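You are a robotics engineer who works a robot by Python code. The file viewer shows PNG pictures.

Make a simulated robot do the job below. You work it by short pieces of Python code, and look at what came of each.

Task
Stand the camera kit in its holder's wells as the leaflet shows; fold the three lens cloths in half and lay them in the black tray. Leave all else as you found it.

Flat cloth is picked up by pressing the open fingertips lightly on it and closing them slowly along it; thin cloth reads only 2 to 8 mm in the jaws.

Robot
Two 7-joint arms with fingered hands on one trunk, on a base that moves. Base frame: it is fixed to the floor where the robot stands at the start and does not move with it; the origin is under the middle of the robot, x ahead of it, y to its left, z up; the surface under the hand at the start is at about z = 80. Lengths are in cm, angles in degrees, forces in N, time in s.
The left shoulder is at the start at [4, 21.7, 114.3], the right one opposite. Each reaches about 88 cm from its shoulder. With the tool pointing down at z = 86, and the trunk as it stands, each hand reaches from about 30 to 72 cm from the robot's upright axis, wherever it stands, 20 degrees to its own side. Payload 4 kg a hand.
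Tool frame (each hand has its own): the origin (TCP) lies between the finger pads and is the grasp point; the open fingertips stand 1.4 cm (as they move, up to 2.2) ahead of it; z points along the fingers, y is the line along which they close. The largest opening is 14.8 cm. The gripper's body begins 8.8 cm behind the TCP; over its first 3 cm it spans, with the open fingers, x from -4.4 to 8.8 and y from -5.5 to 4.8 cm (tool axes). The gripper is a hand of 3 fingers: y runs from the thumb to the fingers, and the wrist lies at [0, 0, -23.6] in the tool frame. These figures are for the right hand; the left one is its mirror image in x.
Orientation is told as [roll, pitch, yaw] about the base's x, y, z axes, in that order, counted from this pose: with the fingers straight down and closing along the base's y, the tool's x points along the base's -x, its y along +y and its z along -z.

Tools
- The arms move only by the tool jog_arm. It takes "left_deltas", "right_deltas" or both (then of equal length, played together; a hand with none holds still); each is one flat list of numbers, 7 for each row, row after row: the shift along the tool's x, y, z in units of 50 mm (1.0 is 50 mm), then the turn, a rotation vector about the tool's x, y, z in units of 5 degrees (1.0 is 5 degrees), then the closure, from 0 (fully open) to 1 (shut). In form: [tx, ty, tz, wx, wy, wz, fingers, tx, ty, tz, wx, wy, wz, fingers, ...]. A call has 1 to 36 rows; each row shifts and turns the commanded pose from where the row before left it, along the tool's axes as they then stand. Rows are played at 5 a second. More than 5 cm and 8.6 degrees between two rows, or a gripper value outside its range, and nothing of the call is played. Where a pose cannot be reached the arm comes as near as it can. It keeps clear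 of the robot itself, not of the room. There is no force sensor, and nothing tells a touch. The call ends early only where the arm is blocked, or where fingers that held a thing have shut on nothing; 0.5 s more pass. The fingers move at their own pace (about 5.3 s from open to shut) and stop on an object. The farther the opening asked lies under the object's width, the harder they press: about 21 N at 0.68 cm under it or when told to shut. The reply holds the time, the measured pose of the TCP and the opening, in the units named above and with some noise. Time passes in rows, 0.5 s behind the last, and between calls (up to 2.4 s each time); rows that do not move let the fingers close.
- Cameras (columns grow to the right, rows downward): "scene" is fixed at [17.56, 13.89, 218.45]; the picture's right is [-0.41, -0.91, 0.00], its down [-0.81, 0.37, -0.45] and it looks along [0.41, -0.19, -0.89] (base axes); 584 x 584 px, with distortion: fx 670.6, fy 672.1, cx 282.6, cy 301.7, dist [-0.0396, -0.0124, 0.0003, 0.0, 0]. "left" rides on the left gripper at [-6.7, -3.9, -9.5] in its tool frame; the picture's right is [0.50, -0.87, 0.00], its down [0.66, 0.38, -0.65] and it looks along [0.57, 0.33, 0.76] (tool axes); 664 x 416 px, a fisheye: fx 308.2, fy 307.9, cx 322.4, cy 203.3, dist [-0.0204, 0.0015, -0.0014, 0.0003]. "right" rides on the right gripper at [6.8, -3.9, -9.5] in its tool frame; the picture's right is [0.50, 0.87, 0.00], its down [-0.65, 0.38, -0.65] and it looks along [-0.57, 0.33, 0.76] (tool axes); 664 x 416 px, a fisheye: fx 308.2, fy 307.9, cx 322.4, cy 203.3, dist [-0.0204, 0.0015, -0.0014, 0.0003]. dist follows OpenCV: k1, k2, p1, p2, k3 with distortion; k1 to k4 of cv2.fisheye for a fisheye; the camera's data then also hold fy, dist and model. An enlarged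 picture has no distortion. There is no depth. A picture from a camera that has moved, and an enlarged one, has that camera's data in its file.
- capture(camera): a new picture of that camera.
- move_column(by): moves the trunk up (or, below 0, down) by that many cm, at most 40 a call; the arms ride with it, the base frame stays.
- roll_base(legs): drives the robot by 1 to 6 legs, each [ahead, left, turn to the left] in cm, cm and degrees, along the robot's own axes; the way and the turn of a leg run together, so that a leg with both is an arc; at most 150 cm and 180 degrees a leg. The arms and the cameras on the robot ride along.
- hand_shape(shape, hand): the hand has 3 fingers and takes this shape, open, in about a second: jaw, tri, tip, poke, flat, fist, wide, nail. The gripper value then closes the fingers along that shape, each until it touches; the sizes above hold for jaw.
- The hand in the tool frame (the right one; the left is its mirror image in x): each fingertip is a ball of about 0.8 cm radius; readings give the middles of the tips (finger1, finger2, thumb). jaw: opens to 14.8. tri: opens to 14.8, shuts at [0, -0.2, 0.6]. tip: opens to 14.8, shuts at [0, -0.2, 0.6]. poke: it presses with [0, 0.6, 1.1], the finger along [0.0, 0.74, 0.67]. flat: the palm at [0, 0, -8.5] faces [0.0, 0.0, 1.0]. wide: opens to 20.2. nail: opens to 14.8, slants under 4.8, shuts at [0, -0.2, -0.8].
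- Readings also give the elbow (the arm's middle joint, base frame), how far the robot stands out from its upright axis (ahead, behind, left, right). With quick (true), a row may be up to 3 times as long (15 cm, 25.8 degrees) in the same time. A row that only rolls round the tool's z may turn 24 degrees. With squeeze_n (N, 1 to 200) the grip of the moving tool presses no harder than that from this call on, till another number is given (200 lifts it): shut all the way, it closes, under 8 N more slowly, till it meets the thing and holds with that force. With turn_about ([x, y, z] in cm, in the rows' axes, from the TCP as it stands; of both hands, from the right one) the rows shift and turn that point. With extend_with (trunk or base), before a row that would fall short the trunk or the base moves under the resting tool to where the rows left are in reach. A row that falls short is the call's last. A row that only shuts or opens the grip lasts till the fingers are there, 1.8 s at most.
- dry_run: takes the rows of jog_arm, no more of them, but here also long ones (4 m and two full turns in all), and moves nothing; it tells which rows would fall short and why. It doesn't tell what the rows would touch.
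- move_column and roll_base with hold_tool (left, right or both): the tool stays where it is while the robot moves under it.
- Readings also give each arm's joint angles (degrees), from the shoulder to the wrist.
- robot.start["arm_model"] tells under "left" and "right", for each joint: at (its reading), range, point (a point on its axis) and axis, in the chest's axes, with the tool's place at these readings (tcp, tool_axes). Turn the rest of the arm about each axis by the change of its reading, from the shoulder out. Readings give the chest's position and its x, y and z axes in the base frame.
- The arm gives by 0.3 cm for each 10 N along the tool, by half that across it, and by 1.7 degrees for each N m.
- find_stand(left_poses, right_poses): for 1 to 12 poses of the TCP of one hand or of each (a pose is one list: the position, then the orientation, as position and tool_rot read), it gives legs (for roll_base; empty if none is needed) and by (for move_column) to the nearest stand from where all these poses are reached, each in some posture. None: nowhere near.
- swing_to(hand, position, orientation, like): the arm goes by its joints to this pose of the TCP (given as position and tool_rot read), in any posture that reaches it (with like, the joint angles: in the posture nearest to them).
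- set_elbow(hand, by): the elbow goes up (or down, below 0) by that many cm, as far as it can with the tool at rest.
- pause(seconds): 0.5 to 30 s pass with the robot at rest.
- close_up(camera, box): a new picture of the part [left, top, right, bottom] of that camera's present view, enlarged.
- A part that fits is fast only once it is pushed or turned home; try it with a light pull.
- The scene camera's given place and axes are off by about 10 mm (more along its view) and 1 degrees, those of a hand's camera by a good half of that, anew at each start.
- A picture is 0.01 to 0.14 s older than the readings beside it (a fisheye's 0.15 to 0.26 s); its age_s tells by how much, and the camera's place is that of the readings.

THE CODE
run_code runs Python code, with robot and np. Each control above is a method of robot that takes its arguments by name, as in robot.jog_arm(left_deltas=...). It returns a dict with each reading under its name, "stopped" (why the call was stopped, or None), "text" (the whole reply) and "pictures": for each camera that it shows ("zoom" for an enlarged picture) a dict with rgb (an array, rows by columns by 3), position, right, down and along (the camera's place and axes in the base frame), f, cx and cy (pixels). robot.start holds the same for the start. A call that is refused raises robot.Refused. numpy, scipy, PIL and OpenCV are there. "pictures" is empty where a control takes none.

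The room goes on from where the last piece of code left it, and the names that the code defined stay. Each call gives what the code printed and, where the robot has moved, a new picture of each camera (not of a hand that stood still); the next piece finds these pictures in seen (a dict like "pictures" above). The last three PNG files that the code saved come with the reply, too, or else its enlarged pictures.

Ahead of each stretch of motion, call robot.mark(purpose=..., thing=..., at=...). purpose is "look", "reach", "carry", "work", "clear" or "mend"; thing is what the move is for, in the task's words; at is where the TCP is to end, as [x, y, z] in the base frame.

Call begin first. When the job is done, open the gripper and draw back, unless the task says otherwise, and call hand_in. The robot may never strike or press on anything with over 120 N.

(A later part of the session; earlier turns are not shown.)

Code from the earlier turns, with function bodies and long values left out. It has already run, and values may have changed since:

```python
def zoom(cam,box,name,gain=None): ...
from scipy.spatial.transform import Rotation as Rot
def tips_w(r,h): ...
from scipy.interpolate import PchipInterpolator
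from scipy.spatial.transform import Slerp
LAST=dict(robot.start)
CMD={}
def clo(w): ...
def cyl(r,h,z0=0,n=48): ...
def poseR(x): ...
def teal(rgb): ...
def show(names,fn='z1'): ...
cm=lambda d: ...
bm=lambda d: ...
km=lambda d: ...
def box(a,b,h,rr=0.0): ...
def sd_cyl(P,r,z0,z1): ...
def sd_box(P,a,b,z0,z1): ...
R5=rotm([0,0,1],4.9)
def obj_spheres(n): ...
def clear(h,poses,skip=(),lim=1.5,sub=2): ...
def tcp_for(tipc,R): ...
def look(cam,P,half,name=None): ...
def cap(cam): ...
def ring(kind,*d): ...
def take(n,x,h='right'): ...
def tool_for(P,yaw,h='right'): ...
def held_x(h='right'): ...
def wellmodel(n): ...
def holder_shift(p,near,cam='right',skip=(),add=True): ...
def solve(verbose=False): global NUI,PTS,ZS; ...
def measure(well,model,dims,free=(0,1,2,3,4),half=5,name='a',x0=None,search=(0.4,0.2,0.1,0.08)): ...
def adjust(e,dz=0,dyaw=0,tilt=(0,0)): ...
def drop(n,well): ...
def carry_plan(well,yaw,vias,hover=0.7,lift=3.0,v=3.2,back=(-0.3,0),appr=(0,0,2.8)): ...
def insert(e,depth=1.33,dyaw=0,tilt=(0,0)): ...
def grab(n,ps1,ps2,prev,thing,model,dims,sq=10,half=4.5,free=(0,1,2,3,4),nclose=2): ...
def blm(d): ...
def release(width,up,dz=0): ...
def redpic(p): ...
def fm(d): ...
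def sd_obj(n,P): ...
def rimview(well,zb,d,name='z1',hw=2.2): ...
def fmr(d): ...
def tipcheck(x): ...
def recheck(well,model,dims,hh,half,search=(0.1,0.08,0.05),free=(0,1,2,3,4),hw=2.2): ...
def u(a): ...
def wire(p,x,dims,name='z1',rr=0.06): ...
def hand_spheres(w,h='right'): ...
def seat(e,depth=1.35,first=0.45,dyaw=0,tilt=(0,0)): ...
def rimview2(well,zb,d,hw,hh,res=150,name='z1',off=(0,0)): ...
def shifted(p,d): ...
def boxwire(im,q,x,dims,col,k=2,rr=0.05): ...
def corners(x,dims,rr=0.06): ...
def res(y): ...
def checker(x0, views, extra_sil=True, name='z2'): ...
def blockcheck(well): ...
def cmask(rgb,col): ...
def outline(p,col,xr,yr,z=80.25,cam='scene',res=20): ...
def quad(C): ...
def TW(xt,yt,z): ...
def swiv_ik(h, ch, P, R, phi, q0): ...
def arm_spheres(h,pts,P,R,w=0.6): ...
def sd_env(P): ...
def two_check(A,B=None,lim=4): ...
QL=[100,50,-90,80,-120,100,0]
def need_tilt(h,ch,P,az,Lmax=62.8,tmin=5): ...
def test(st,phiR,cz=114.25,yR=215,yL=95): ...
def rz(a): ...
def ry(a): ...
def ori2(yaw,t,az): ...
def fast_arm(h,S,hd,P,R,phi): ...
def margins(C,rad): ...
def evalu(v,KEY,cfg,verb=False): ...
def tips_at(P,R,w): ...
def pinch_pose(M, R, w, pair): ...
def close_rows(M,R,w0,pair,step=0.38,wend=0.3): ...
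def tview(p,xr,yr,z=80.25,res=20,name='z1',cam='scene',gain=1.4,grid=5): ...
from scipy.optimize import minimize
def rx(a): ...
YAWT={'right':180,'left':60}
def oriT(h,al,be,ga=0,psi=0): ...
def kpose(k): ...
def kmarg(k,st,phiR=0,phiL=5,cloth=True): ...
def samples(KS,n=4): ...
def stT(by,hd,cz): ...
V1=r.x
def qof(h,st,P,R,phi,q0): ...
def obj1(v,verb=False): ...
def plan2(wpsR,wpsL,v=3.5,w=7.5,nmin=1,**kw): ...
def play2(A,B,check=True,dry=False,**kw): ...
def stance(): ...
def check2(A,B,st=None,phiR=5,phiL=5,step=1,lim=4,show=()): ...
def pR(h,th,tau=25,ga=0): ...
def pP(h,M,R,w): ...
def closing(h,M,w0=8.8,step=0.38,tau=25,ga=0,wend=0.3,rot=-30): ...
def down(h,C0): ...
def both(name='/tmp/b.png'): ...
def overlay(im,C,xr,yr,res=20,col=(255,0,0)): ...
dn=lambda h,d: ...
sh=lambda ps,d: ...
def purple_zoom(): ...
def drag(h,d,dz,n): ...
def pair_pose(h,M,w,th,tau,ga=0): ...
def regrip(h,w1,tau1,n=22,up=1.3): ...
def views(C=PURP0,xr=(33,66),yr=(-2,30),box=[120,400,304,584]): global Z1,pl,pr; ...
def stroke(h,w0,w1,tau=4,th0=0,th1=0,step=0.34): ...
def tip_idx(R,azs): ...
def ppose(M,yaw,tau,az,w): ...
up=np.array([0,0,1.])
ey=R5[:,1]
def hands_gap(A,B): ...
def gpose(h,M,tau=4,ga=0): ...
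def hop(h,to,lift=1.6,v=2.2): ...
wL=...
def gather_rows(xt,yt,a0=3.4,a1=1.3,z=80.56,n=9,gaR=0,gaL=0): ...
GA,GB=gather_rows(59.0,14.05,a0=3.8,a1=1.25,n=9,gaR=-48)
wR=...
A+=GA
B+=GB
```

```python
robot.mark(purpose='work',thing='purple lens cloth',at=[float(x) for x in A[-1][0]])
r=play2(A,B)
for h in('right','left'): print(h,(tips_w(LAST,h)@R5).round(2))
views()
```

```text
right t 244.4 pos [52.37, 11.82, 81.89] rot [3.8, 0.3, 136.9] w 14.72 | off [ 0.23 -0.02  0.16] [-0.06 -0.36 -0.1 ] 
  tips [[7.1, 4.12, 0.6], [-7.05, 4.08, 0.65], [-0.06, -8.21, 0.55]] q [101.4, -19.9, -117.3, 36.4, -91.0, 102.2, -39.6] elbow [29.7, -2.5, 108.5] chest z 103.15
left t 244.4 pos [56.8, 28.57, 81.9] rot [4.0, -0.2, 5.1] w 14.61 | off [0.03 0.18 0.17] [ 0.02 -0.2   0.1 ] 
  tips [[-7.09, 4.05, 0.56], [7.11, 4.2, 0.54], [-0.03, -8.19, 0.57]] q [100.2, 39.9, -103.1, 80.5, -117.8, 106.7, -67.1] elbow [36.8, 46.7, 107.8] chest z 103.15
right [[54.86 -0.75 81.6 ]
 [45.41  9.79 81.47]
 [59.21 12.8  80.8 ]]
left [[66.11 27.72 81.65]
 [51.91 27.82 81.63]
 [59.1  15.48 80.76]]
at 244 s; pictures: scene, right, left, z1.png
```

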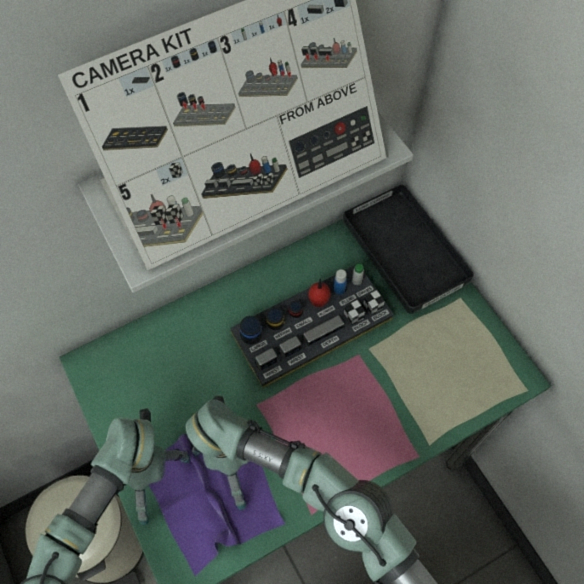

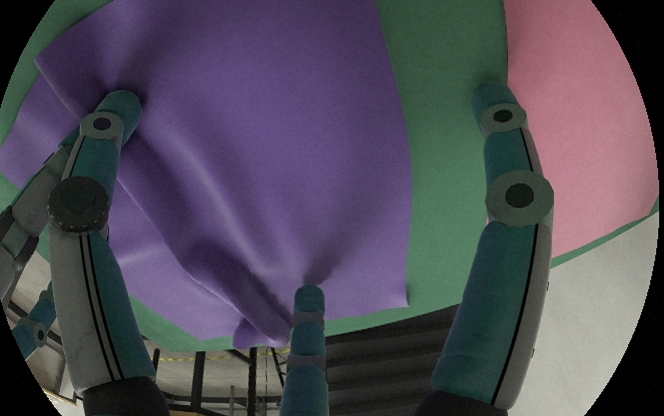

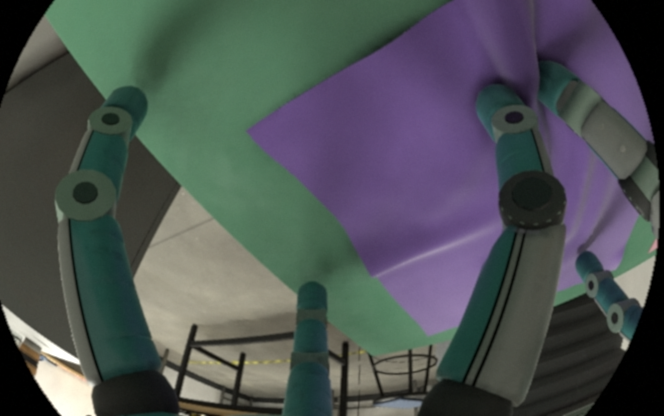

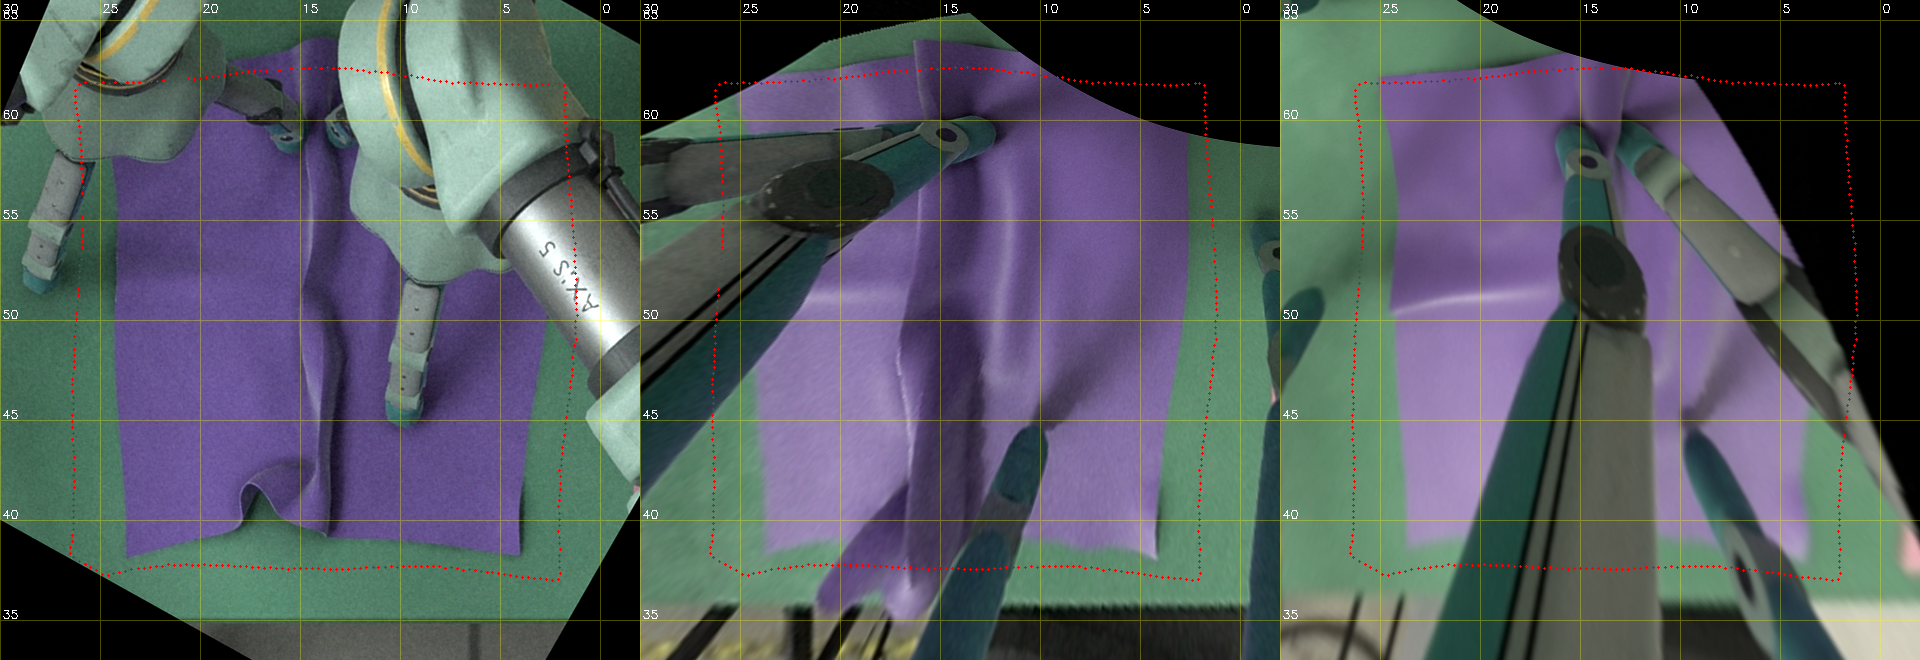

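```python
SPAN=16.2
def obj1(v,verb=False):
    st=stT(*v[:3]); KS=[np.r_[77.7,-56,91.2,0,v[3:7]],np.r_[77.7,-46.5,83.7,0,v[7:11]]]
    S=samples(KS,3); S[:,2]=[91.2,90,87.6,83.7]; ms=[]
    for k in S:
        m,A,B=kmarg(k,st,cloth=False); ms+=list(m.values())
        if verb: print(np.round(k,1),round(A[2],1),round(B[2],1),{a:round(float(b),1) for a,b in m.items() if b<3.6})
    ms=np.array(ms); al=np.r_[v[3],v[5],v[7],v[9]]
    return np.log(np.exp(-3*ms).sum())/3+0.001*np.sum((al-20)**2)+0.002*(v[4]+v[6]+v[8]+v[10])
RES={}
for yl in (60,0):
    YAWT['left']=yl
    r=minimize(obj1,V1,method='BFGS',options=dict(maxiter=80,eps=1e-2)); print(yl,r.fun,np.round(r.x,1),np.round(stT(*r.x[:3]),1)); obj1(r.x,True); RES[yl]=r.x
    for k in (np.r_[77.7,-56,91.2,0,r.x[3:7]],np.r_[77.7,-46.5,83.7,0,r.x[7:11]]):
        print('  qL',np.round(qof('left',stT(*r.x[:3]),*kpose(k)[0]['left'],5,QL)[0]))
```

```text
60 -0.46274947607726946 [-16.4 -35.5 105.3  27.   19.1  16.5  48.4  27.5   3.9  25.8   5.9] [ 10.  -16.4 -35.5 105.3]
[ 77.7 -56.   91.2   0.   27.   19.1  16.5  48.4] 62.4 63.6 {'Rrw': 1.9, 'Lbw': 2.7, 'Lreach': 2.3, 'Rj2': 2.0}
[ 77.7 -52.8  90.    0.   27.1  14.   19.6  34.2] 62.1 63.5 {'Rrw': 1.9, 'Lbw': 3.4, 'arms': 2.4, 'Lreach': 2.7, 'Rj2': 1.9}
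[ 77.7 -49.7  87.6   0.   27.3   8.9  22.7  20.1] 61.6 63.6 {'Rrw': 1.9, 'arms': 1.7, 'Lreach': 2.4, 'Rj2': 1.9}
[ 77.7 -46.5  83.7   0.   27.5   3.9  25.8   5.9] 61.3 64.0 {'Rrw': 2.1, 'Rrim': 1.4, 'Rparts': 3.1, 'Rfloor': 2.3, 'Lrim': 1.2, 'Lfloor': 2.4, 'arms': 1.6, 'Lreach': 1.6, 'Rj2': 1.7}
  qL [ 92.  20. -95.  31. -77.  49.   6.]
  qL [  91.   13.  -95.   27. -127.   82.    6.]
0 -1.1346019461862569 [-16.4 -31.7 104.6  22.7  21.6  19.1  61.6  21.7  -0.   17.3  25.5] [ 10.  -16.4 -31.7 104.6]
[ 77.7 -56.   91.2   0.   22.7  21.6  19.1  61.6] 62.6 62.7 {'Rrw': 2.5, 'Lbw': 3.2, 'arms': 3.4, 'Rj2': 2.9}
[ 77.7 -52.8  90.    0.   22.4  14.4  18.5  49.6] 62.6 62.6 {'Rrw': 2.8, 'Lbw': 3.1, 'arms': 2.9, 'Rj2': 2.6}
[ 77.7 -49.7  87.6   0.   22.    7.2  17.9  37.6] 62.5 63.0 {'Rrw': 2.7, 'Lbw': 3.0, 'arms': 2.5, 'Rj2': 2.6}
[ 77.7 -46.5  83.7   0.   21.7  -0.   17.3  25.5] 62.3 63.6 {'Rrw': 2.7, 'Rrim': 1.9, 'Rparts': 3.4, 'Rfloor': 2.4, 'Lbw': 2.8, 'Lrim': 1.9, 'Lfloor': 2.0, 'arms': 2.3, 'Lreach': 2.3, 'Rj2': 2.5}
  qL [ 89.  21. -95.  39. -64.  31. -52.]
  qL [  91.   18.  -95.   31. -101.   68.  -56.]
at 244 s; pictures: none, as the robot has not moved
```

```python
YAWT['left']=0; V3=RES[0]
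def jpose(h,xt,yt,zlow,w,al,be=0,ga=0):
    R=oriT(h,al,be,ga); t=tips_at(np.zeros(3),R,w)
    mid=(t[2]+(t[0]+t[1])/2)/2; P=TW(xt,yt,0)-mid; P[2]=zlow-t[:,2].min()
    return (P,R,clo(w))
PN,PF=(43.7,14.1),(59.3,14.2)
JR=jpose('right',*PN,81.05,5.4,6); JL=jpose('left',*PF,81.05,5.4,6)
wR=[(CMD['right'][0]+1.6*up-0.9*ey,None,0.05),(TW(47,6.5,85.5),ori2(160,3,290),0.28),(TW(44,12,85.4),oriT('right',5,0),0.55),(JR[0]+2.5*up,JR[1],JR[2]),JR]
wL=[(CMD['left'][0]+1.6*up+0.7*ey,None,0.05),(TW(59.3,22.5,85.2),ori2(5,3,70),0.28),(TW(59.3,16.5,85.3),oriT('left',5,0),0.55),(JL[0]+2.5*up,JL[1],JL[2]),JL]
def plan_sync(wR,wL,ns):
    out=[]
    for h,wp in (('right',wR),('left',wL)):
        P0,Ra,c0=CMD[h]; Ps=[P0];Rs=[Ra];cs=[c0]
        for P,R,c in wp: Ps.append(np.array(P,float) if P is not None else Ps[-1]); Rs.append(R if R is not None else Rs[-1]); cs.append(c if c is not None else cs[-1])
        s=np.r_[0,np.cumsum(ns)]; f=PchipInterpolator(s,np.array(Ps)); sl=Slerp(s,Rot.from_matrix(np.array(Rs)))
        out.append([(f(x),sl(x).as_matrix(),float(np.interp(x,s,cs))) for x in np.arange(1,s[-1]+1)])
    return out
A,B=plan_sync(wR,wL,[2,6,7,3,3])
print(hands_gap(A,B)); check2(A,B,phiR=25,step=1)
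for a,b in zip(A,B): print((tips_at(*a[:2],14.8*(1-a[2]))@R5).round(1).tolist(),(tips_at(*b[:2],14.8*(1-b[2]))@R5).round(1).tolist())
```

```text
(0.8, 'cam', 'palm')
20 qR [ 106.  -11. -107.   82. -101.   85.  -43.] eR [ 30.2  -8.6 112.3] qL [  95.   34.  -96.   82. -122.  103.  -57.] eL [ 38.7  42.3 106.2]
rows 21 {'arms': (0.8, 'cam', 'palm', 13)} [(4, 0, array([  99.,  -19., -111.,   36., -100.,  107.,  -41.])), (41, 0, array([  97.,   41.,  -97.,   80., -123.,  112.,  -71.]))]
[[54.6, -1.1, 82.3], [45.3, 9.2, 82.3], [58.9, 12.1, 81.5]] [[52.0, 27.9, 82.3], [65.9, 28.0, 82.3], [59.0, 16.0, 81.5]]
[[54.6, -1.2, 83.0], [45.5, 8.8, 83.0], [58.7, 11.7, 82.2]] [[52.2, 28.1, 83.0], [65.8, 28.1, 83.0], [59.0, 16.4, 82.2]]
[[54.7, -0.9, 83.5], [45.3, 8.1, 83.5], [57.8, 11.7, 82.8]] [[52.5, 27.9, 83.4], [65.5, 27.9, 83.5], [59.0, 16.6, 82.7]]
[[54.1, -0.6, 84.0], [44.5, 7.6, 83.9], [56.4, 11.8, 83.3]] [[52.8, 27.5, 83.8], [65.3, 27.6, 83.9], [59.1, 16.7, 83.2]]
[[53.3, -0.1, 84.5], [43.5, 7.1, 84.3], [54.6, 11.9, 83.8]] [[53.1, 27.1, 84.1], [65.2, 27.2, 84.3], [59.1, 16.7, 83.6]]
[[52.2, 0.4, 84.9], [42.4, 6.6, 84.6], [52.7, 12.0, 84.3]] [[53.4, 26.7, 84.4], [65.0, 26.7, 84.6], [59.2, 16.6, 83.9]]
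[[51.2, 0.9, 85.1], [41.5, 6.3, 84.8], [51.0, 12.0, 84.5]] [[53.7, 26.1, 84.6], [64.8, 26.1, 84.8], [59.3, 16.5, 84.2]]
[[50.5, 1.5, 85.2], [40.9, 5.9, 84.8], [49.6, 12.0, 84.7]] [[54.0, 25.6, 84.6], [64.6, 25.6, 84.9], [59.3, 16.4, 84.3]]
[[50.0, 2.2, 85.2], [40.6, 5.9, 84.8], [48.5, 12.2, 84.7]] [[54.3, 24.9, 84.6], [64.4, 24.9, 84.9], [59.4, 16.1, 84.4]]
[[49.6, 3.3, 85.2], [40.4, 6.2, 84.7], [47.5, 12.7, 84.7]] [[54.6, 23.9, 84.5], [64.2, 23.9, 84.9], [59.4, 15.6, 84.5]]
[[49.1, 4.7, 85.2], [40.3, 6.9, 84.7], [46.6, 13.4, 84.8]] [[54.8, 22.8, 84.5], [63.9, 22.8, 85.0], [59.4, 14.9, 84.5]]
[[48.7, 6.1, 85.2], [40.2, 7.7, 84.6], [45.8, 14.3, 84.8]] [[55.1, 21.6, 84.5], [63.7, 21.6, 85.0], [59.4, 14.2, 84.6]]
[[48.3, 7.6, 85.2], [40.2, 8.6, 84.6], [45.1, 15.1, 84.8]] [[55.3, 20.5, 84.4], [63.4, 20.5, 85.0], [59.4, 13.4, 84.6]]
[[47.9, 8.9, 85.1], [40.3, 9.4, 84.5], [44.5, 15.7, 84.8]] [[55.6, 19.4, 84.4], [63.2, 19.4, 85.0], [59.4, 12.8, 84.7]]
[[47.6, 9.9, 85.1], [40.5, 9.9, 84.5], [44.1, 16.1, 84.8]] [[55.8, 18.6, 84.4], [62.9, 18.6, 85.0], [59.4, 12.4, 84.7]]
[[47.3, 10.6, 85.0], [40.5, 10.6, 84.3], [43.9, 16.5, 84.6]] [[55.9, 17.8, 84.3], [62.7, 17.8, 84.9], [59.3, 11.9, 84.6]]
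[[46.9, 11.2, 84.6], [40.6, 11.2, 84.0], [43.8, 16.7, 84.3]] [[56.1, 17.2, 84.0], [62.5, 17.2, 84.6], [59.3, 11.6, 84.3]]
[[46.7, 11.5, 84.2], [40.7, 11.5, 83.6], [43.7, 16.7, 83.9]] [[56.3, 16.8, 83.6], [62.3, 16.8, 84.2], [59.3, 11.6, 83.9]]
[[46.7, 11.5, 83.6], [40.7, 11.5, 82.9], [43.7, 16.7, 83.3]] [[56.3, 16.8, 83.0], [62.3, 16.8, 83.6], [59.3, 11.6, 83.3]]
[[46.7, 11.5, 82.7], [40.7, 11.5, 82.1], [43.7, 16.7, 82.4]] [[56.3, 16.8, 82.1], [62.3, 16.8, 82.7], [59.3, 11.6, 82.4]]
[[46.7, 11.5, 81.7], [40.7, 11.5, 81.0], [43.7, 16.7, 81.4]] [[56.3, 16.8, 81.0], [62.3, 16.8, 81.7], [59.3, 11.6, 81.4]]
at 244 s; pictures: none, as the robot has not moved
```

```python
PN,PF=(43.4,14.1),(59.6,14.2)
JR=jpose('right',*PN,81.1,5.4,6); JL=jpose('left',*PF,81.1,5.4,6)
wR=[(CMD['right'][0]+1.6*up-0.9*ey,None,0.05),(TW(46,6.2,85.5),ori2(160,3,290),0.28),(TW(42.8,11.3,85.4),oriT('right',5,0),0.55),(JR[0]+2.5*up,JR[1],JR[2]),JR]
wL=[(CMD['left'][0]+1.6*up+0.7*ey,None,0.05),(TW(60,22,85.2),ori2(5,3,70),0.28),(TW(60,16,85.3),oriT('left',5,0),0.55),(JL[0]+2.5*up,JL[1],JL[2]),JL]
A,B=plan_sync(wR,wL,[2,6,7,3,3]); mn=hands_gap(A,B); print(mn)
if mn[0]>1.4:
    robot.mark(purpose='reach',thing='purple lens cloth',at=[float(x) for x in JR[0]])
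    r=play2(A,B)
    for h in('right','left'): print(h,(tips_w(LAST,h)@R5).round(2))
    both()
```

```text
(2.0, 'f270.0', 'f270.0')
right t 249.1 pos [42.06, 16.89, 82.06] rot [-0.1, 5.8, -175.0] w 5.41 | off [0.01 0.01 0.05] [0.08 0.21 0.11] 
  tips [[3.06, 1.67, 0.51], [-3.03, 1.68, 0.55], [0.05, -3.52, 0.55]] q [108.6, -9.9, -108.7, 83.6, -97.8, 82.1, -41.9] elbow [29.3, -8.4, 113.6] chest z 103.09
left t 249.1 pos [58.03, 20.21, 82.07] rot [0.4, -6.1, 5.0] w 5.46 | off [-0.    0.1   0.06] [ 0.4  -0.07  0.14] 
  tips [[-3.02, 1.63, 0.67], [2.92, 1.83, 0.61], [-0.07, -3.49, 0.61]] q [97.4, 32.8, -97.8, 81.0, -121.1, 102.3, -56.6] elbow [38.4, 42.3, 106.9] chest z 103.09
right [[46.45 11.57 81.86]
 [40.39 11.55 81.2 ]
 [43.45 16.76 81.52]]
left [[62.61 16.82 81.74]
 [56.7  17.01 81.17]
 [59.69 11.69 81.45]]
at 249 s; pictures: scene, right, left, b.png
```

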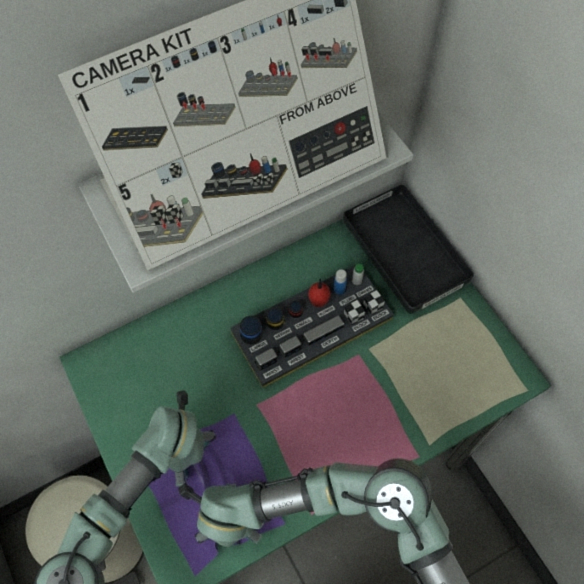

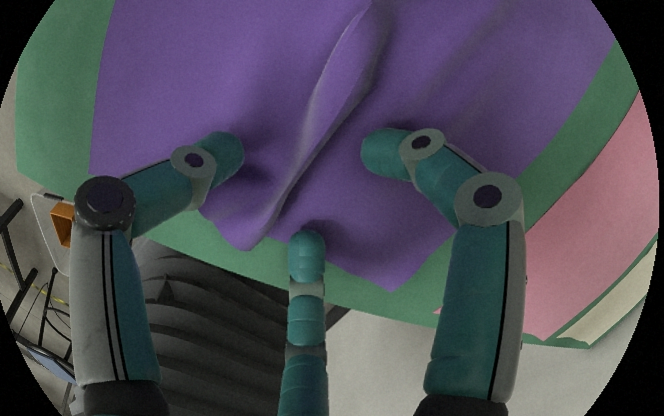

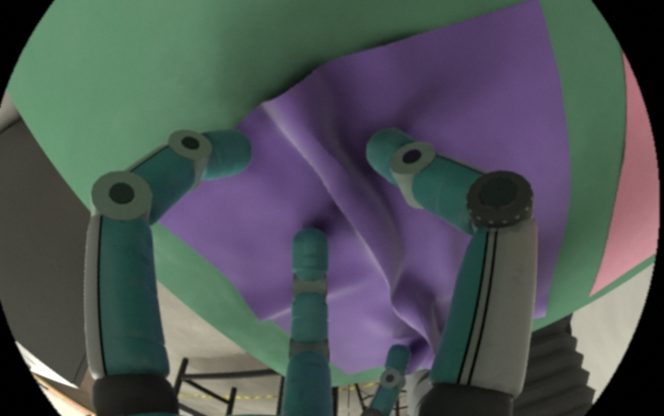

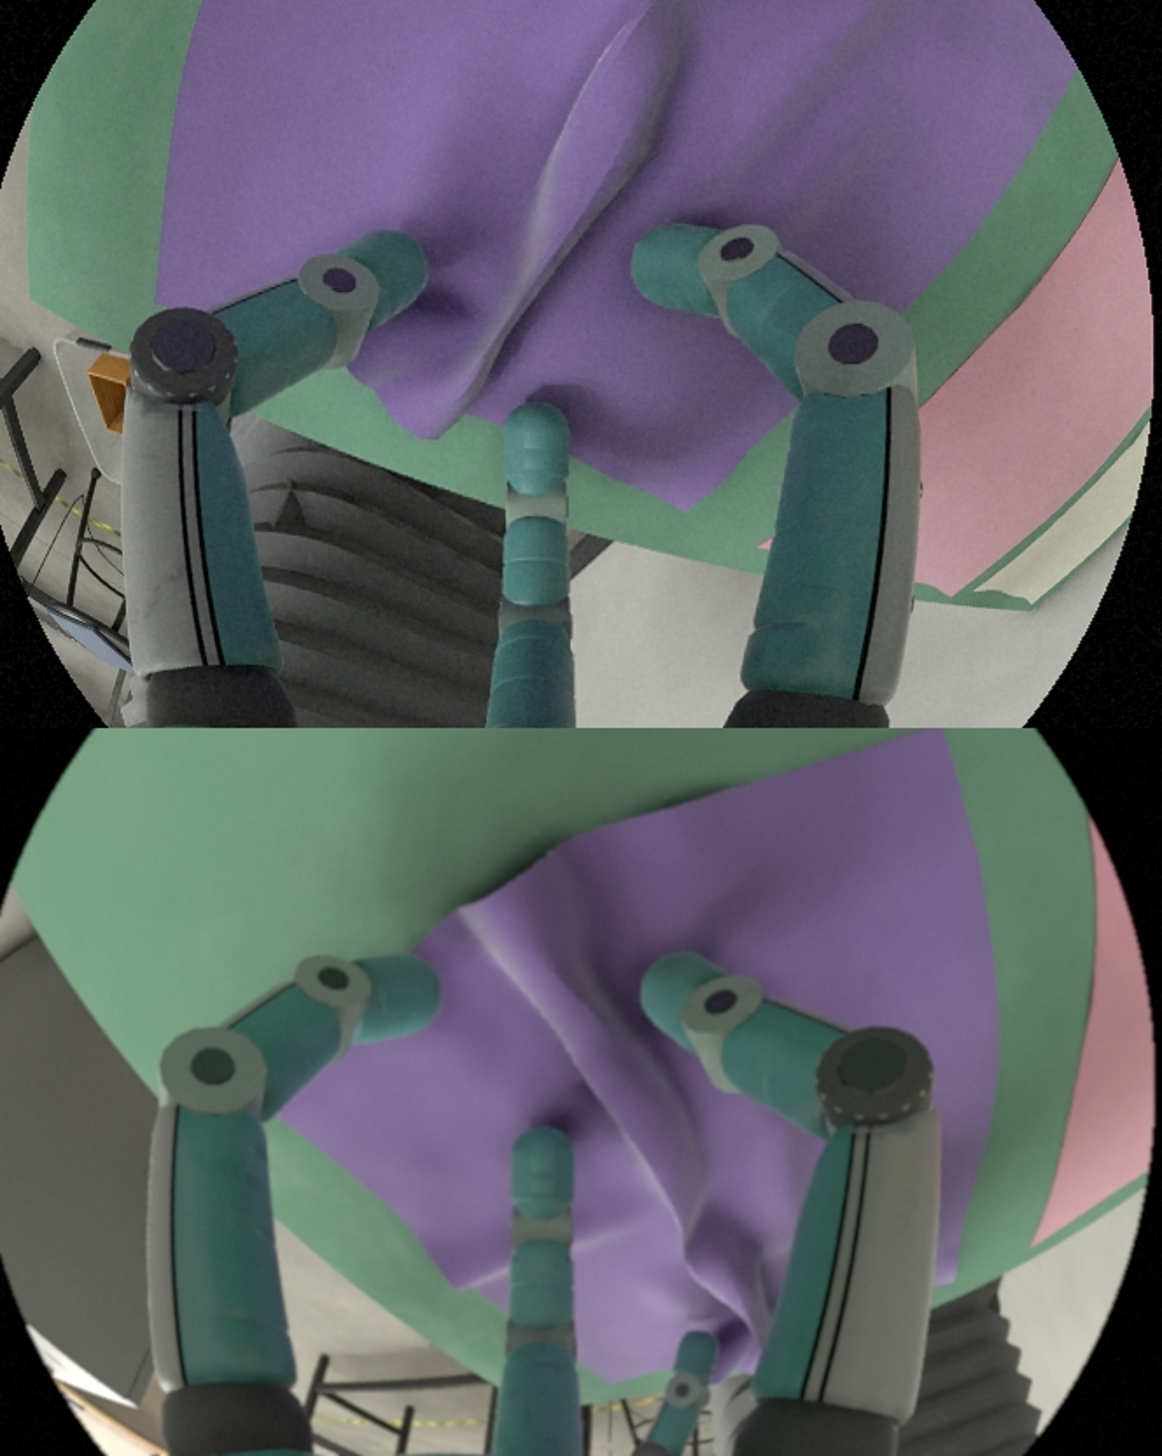

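```python
def pinch_rows(h,xy,w0,al0,al1,z=80.98,step=0.42):
    ws=list(np.arange(w0-step,1.2,-step))+[0.7]; ps=[]
    for i,w in enumerate(ws):
        al=al0+(al1-al0)*(i+1)/len(ws); P,R,c=jpose(h,*xy,z,w,al); ps.append((P,R,c if w>1 else clo(0.6)))
    P,R,c=jpose(h,*xy,z+0.03,0.3,al1); ps+=[(P,R,1.0)]*2
    return ps
A=pinch_rows('right',PN,5.4,6,12); B=pinch_rows('left',PF,5.4,6,8); print(hands_gap(A,B),len(A))
robot.mark(purpose='work',thing='purple lens cloth',at=[float(x) for x in A[-1][0]])
r=play2(A,B)
for h in('right','left'): print(h,(tips_w(LAST,h)@R5).round(2))
both();
```

```text
(2.3, 'cam', 'palm') 13
right t 252.2 pos [41.92, 17.38, 81.81] rot [0.2, 12.1, -175.0] w 0.91 | off [-0.01 -0.13  0.04] [-0.19 -0.12  0.06] 
  tips [[0.39, 0.35, 0.26], [-0.57, 0.38, 0.36], [-0.01, -0.97, 0.42]] q [109.8, -9.9, -109.4, 89.7, -104.1, 78.1, -32.0] elbow [29.1, -8.4, 114.3] chest z 103.09
left t 252.2 pos [58.1, 19.67, 81.73] rot [0.2, -8.1, 5.0] w 1.42 | off [0.03 0.2  0.01] [ 0.21 -0.08  0.13] 
  tips [[-0.69, 0.24, 0.13], [0.72, 0.31, 0.22], [0.03, -1.03, 0.36]] q [96.9, 32.7, -97.6, 82.7, -122.8, 100.9, -53.9] elbow [38.5, 42.3, 106.6] chest z 103.09
right [[43.69 13.39 81.64]
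 [42.77 13.35 81.34]
 [43.33 14.7  81.39]]
left [[60.27 14.88 81.7 ]
 [58.89 14.94 81.41]
 [59.59 13.61 81.37]]
at 252 s; pictures: scene, right, left, b.png
```

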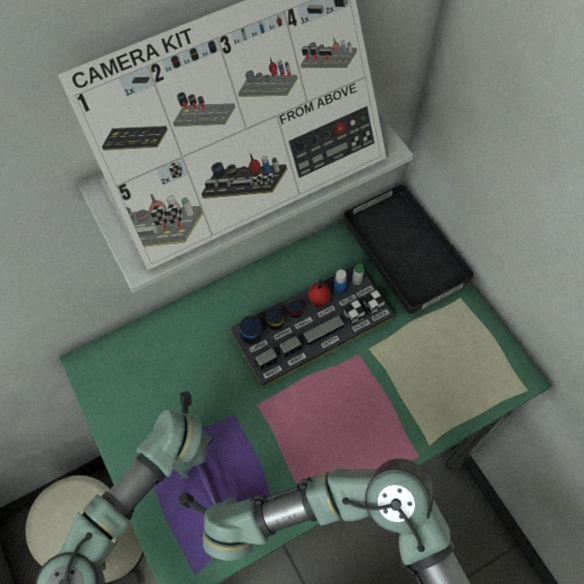

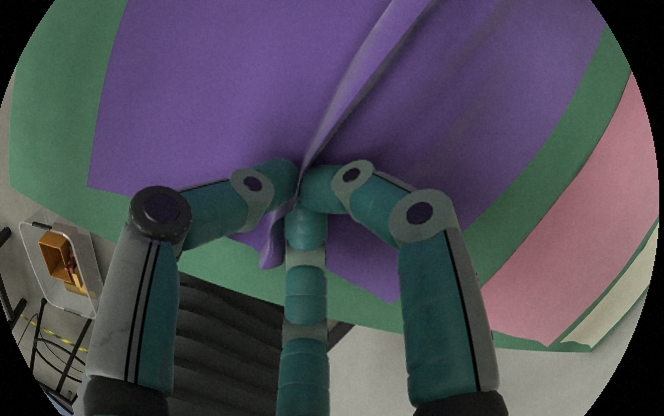

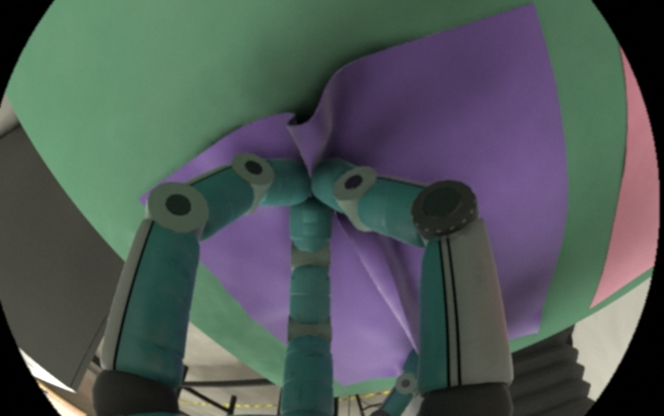

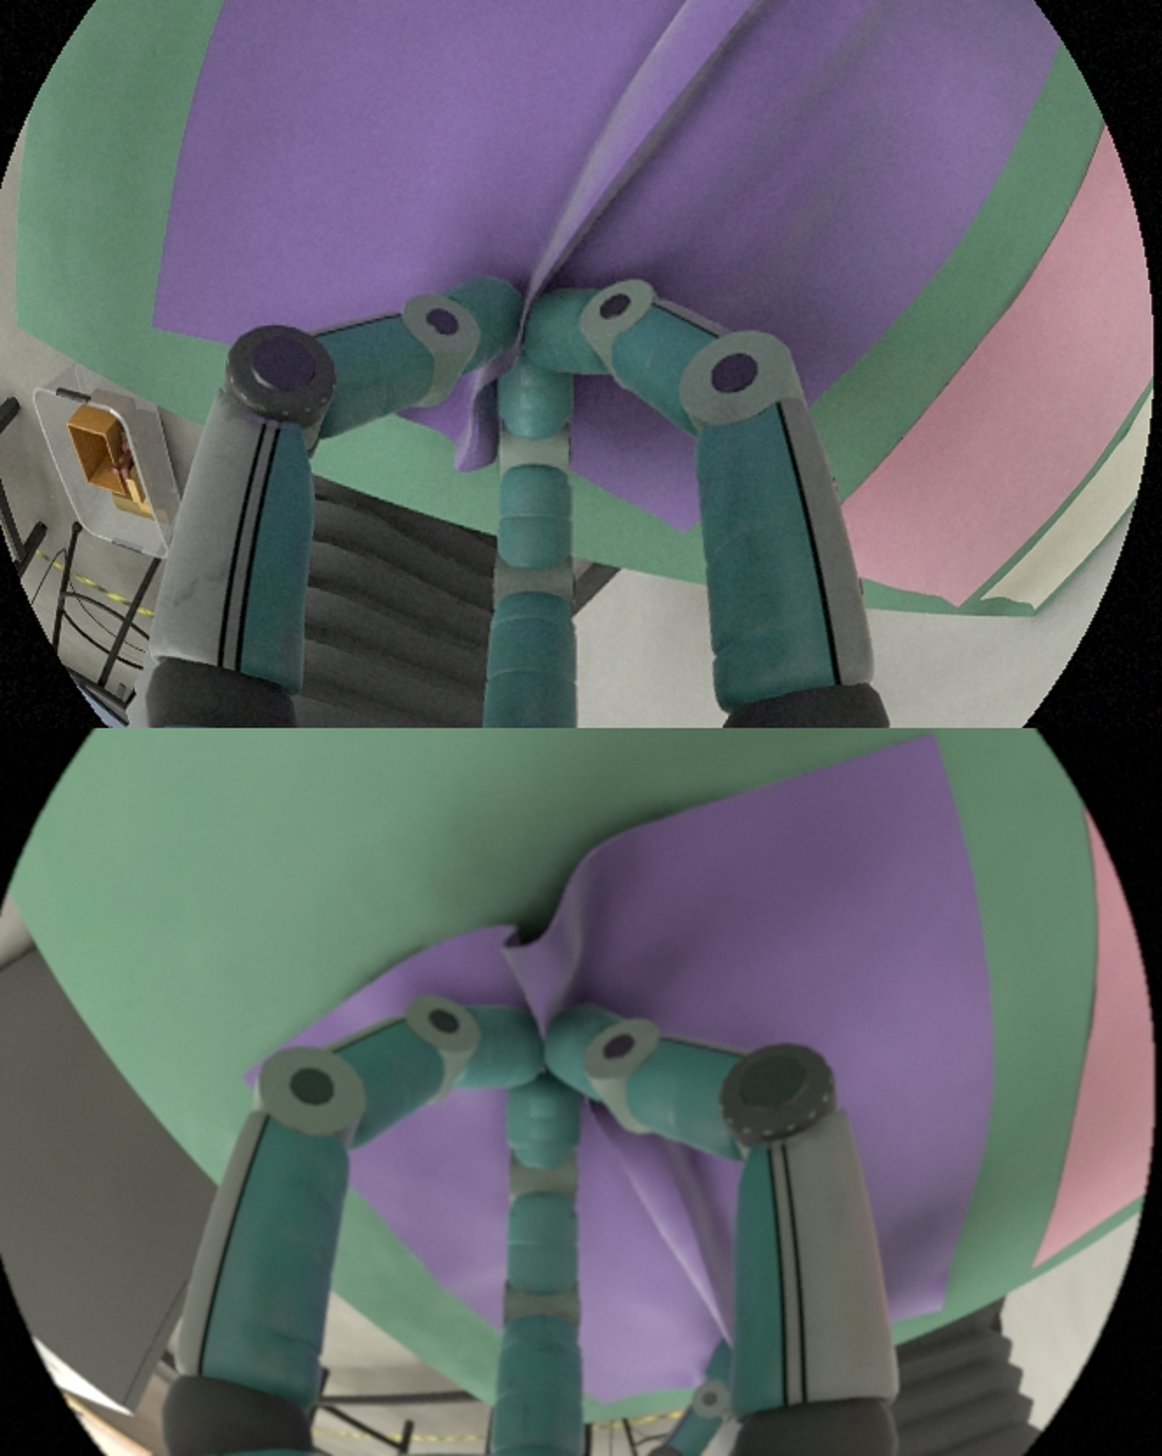

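```python
HOLD={h:CMD[h][0]+0.4*CMD[h][1][:,2] for h in('right','left')}; print({h:(v@R5).round(2) for h,v in HOLD.items()})
SPAN=16.2; FLAP=11.8
def kpose(k):
    c=TW(*k[:3]); d=R5@u(k[3]); out={}
    for h,sg,(al,be) in (('right',-1,k[4:6]),('left',1,k[6:8])):
        R=oriT(h,al,be,k[3]); out[h]=(c+sg*SPAN/2*d-0.4*R[:,2],R)
    return out,c,d
def kpath(KS,ns):
    s=np.r_[0,np.cumsum(ns)]; f=PchipInterpolator(s,np.array(KS,float)); K=f(np.arange(1,s[-1]+1)); 
    return [(*kpose(k)[0]['right'],1.0) for k in K],[(*kpose(k)[0]['left'],1.0) for k in K]
K0=[51.5,14.2,81.37,0,12,0,8,0]; K1=[51.5,14.2,84.5,0,13,0,10,0]; K2=[51.5,13.5,93.5,0,19,3,17,5]; K3=[51.5,12.8,95.5,0,20,4,18,6]
print([np.round(kpose(np.array(K0,float))[0][h][0]-CMD[h][0],2) for h in('right','left')])
A,B=kpath([K0,K1,K2,K3],[4,6,3]); check2(A,B,phiR=25,step=2)
robot.mark(purpose='work',thing='purple lens cloth',at=[float(x) for x in A[-1][0]])
r=play2(A,B); KC=K3
both();
```

```text
{'right': array([43.36, 13.86, 81.38]), 'left': array([59.57, 14.44, 81.32])}
[array([ 0.01,  0.34, -0.01]), array([ 0.05, -0.23,  0.05])]
12 qR [ 119.   -8.  -95.   89. -112.   98.  -41.] eR [ 27.1  -9.7 120.3] qL [ 110.   35.  -95.   88. -121.  103.  -51.] eL [ 36.7  43.4 114. ]
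rows 13 {'arms': (2.5, 'cam', 'neck', 12)} [(12, 0, array([ 107.,  -11., -106.,   88., -108.,   83.,  -34.])), (40, 4, array([ 100.,   34.,  -96.,   85., -124.,  104.,  -55.]))]
right t 255.3 pos [41.95, 16.41, 95.91] rot [3.9, 19.9, -173.9] w 0.91 | off [-0.06 -0.06  0.04] [ 0.33  0.09 -0.13] 
  tips [[0.39, 0.35, 0.26], [-0.57, 0.38, 0.36], [-0.01, -0.97, 0.42]] q [126.2, -7.5, -103.0, 90.6, -99.4, 86.6, -38.3] elbow [24.5, -8.8, 123.8] chest z 103.09
left t 255.3 pos [58.13, 17.98, 95.91] rot [-6.2, -17.9, 6.5] w 1.42 | off [-0.03  0.11  0.03] [ 0.1   0.01 -0.31] 
  tips [[-0.67, 0.27, 0.35], [0.72, 0.31, 0.22], [0.03, -1.03, 0.36]] q [109.9, 34.4, -93.7, 88.1, -122.2, 104.7, -51.5] elbow [36.6, 43.6, 113.8] chest z 103.09
at 255 s; pictures: scene, right, left, b.png
```

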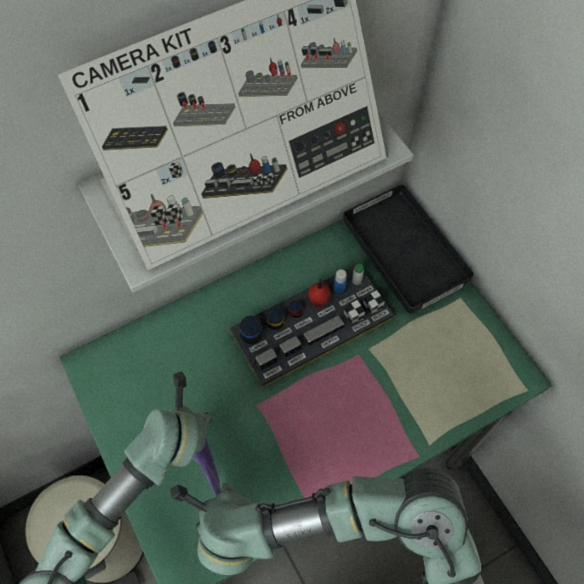

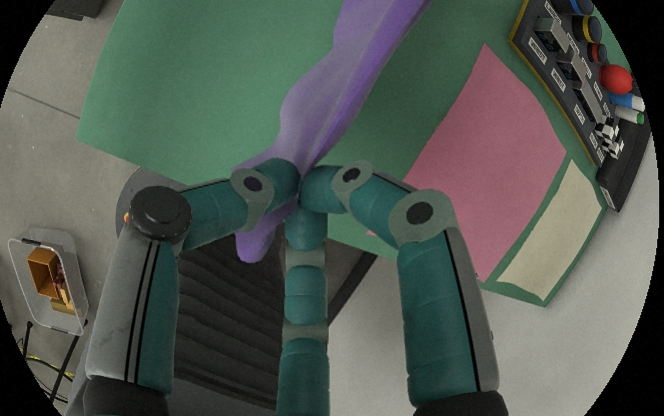

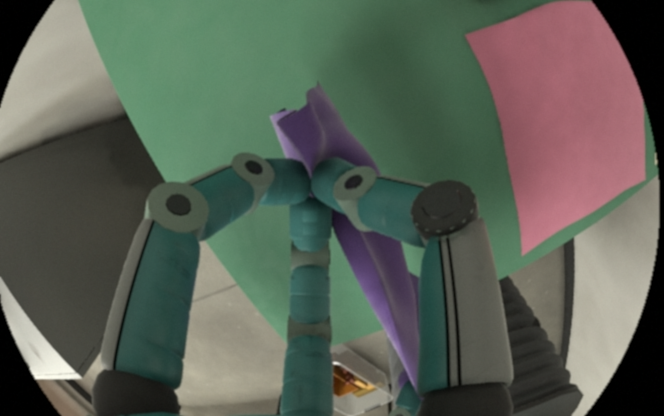

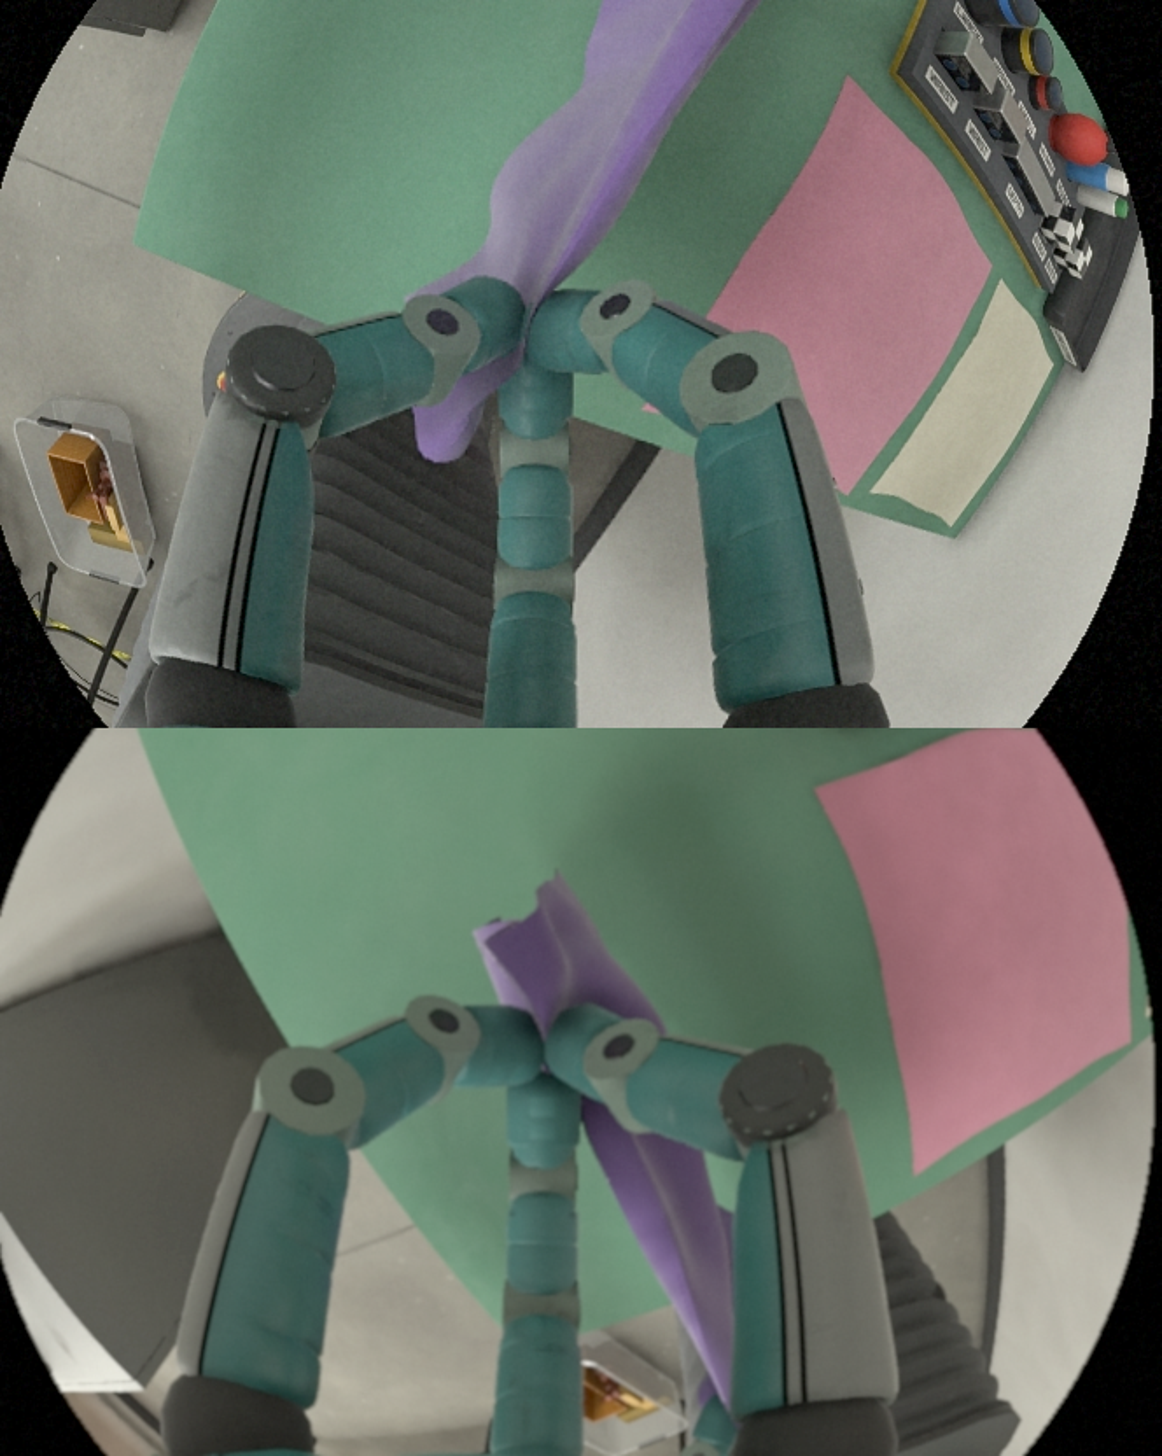

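```python
z=zoom('scene',[160,400,270,540],'/tmp/z1',gain=1.6)
z2=look('left',TW(62,13,88),7,'/tmp/z2'); z3=look('right',TW(47,13,88),9,'/tmp/z3')
def base_path(s0,s1,n=12):
    th=s1[2]-s0[2]; out=[]; d=np.array(s1[:2])-np.array(s0[:2])
    for t in np.linspace(0,1,n+1):
        if abs(th)<1e-3: p=np.array(s0[:2])+d*t
        else:
            k=np.sin(np.radians(th*t/2))/np.sin(np.radians(th/2)); p=np.array(s0[:2])+k*(rz(-th*(1-t)/2)[:2,:2]@d)
        out.append((p[0],p[1],s0[2]+th*t,s0[3]))
    return out
def ride(k,s0,s1):
    c=TW(*k[:3]); c2=np.r_[s1[:2],0]+rz(s1[2]-s0[2])@(c-np.r_[s0[:2],0]); c2[2]=c[2]+s1[3]-s0[3]
    return np.r_[c2@R5,k[3]+s1[2]-s0[2],k[4:]]
S0=stance(); ST=(10.0,-16.4,-31.7,S0[3])
k=np.array(KC,float); k[2]=99.5
for s in base_path(S0,ST):
    kk=ride(k,S0,s); m,_,_=kmarg(kk,s,phiR=0); print(np.round(s,1),np.round(kk[:4],1),{a:round(float(b),1) for a,b in m.items() if b<4.5})
```

```text
[ -4.9  11.5 -12.  103.1] [51.5 12.8 99.5  0. ] {'arms': 2.5, 'Rj2': 3.1}
[ -3.3   9.4 -13.6 103.1] [52.9  9.  99.5 -1.6] {'arms': 2.5, 'Rj2': 3.1}
[ -1.8   7.2 -15.3 103.1] [54.2  5.1 99.5 -3.3] {'arms': 2.5, 'Rj2': 3.1}
[ -0.3   5.  -16.9 103.1] [55.4  1.2 99.5 -4.9] {'arms': 2.5, 'Rj2': 3.1}
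[  1.1   2.8 -18.6 103.1] [56.5 -2.7 99.5 -6.6] {'arms': 2.5, 'Rj2': 3.1}
[  2.5   0.5 -20.2 103.1] [57.5 -6.7 99.5 -8.2] {'arms': 2.5, 'Rj2': 3.1, 'cloth': 3.2}
[  3.7  -1.8 -21.8 103.1] [ 58.3 -10.7  99.5  -9.9] {'arms': 2.5, 'Rj2': 3.1, 'cloth': 3.5}
[  5.   -4.2 -23.5 103.1] [ 59.1 -14.7  99.5 -11.5] {'Lshelf': 4.3, 'arms': 2.5, 'Rj2': 3.1, 'cloth': 3.5}
[  6.1  -6.6 -25.1 103.1] [ 59.7 -18.7  99.5 -13.1] {'Lshelf': 3.8, 'arms': 2.5, 'Rj2': 3.1, 'cloth': 2.7}
[  7.2  -9.  -26.8 103.1] [ 60.2 -22.8  99.5 -14.8] {'Lshelf': 3.4, 'arms': 2.5, 'Rj2': 3.1, 'cloth': 0.6}
[  8.2 -11.4 -28.4 103.1] [ 60.6 -26.8  99.5 -16.4] {'Lshelf': 3.1, 'arms': 2.5, 'Rj2': 3.1, 'cloth': 1.6}
[  9.1 -13.9 -30.1 103.1] [ 60.9 -30.9  99.5 -18.1] {'Lshelf': 2.9, 'arms': 2.5, 'Rj2': 3.1, 'cloth': 1.6}
[ 10.  -16.4 -31.7 103.1] [ 61.1 -35.   99.5 -19.7] {'Rrw': 3.1, 'Lshelf': 2.8, 'arms': 2.5, 'Rj2': 3.1, 'cloth': 2.8}
at 258 s; pictures: z1.png, z2.png, z3.png
```

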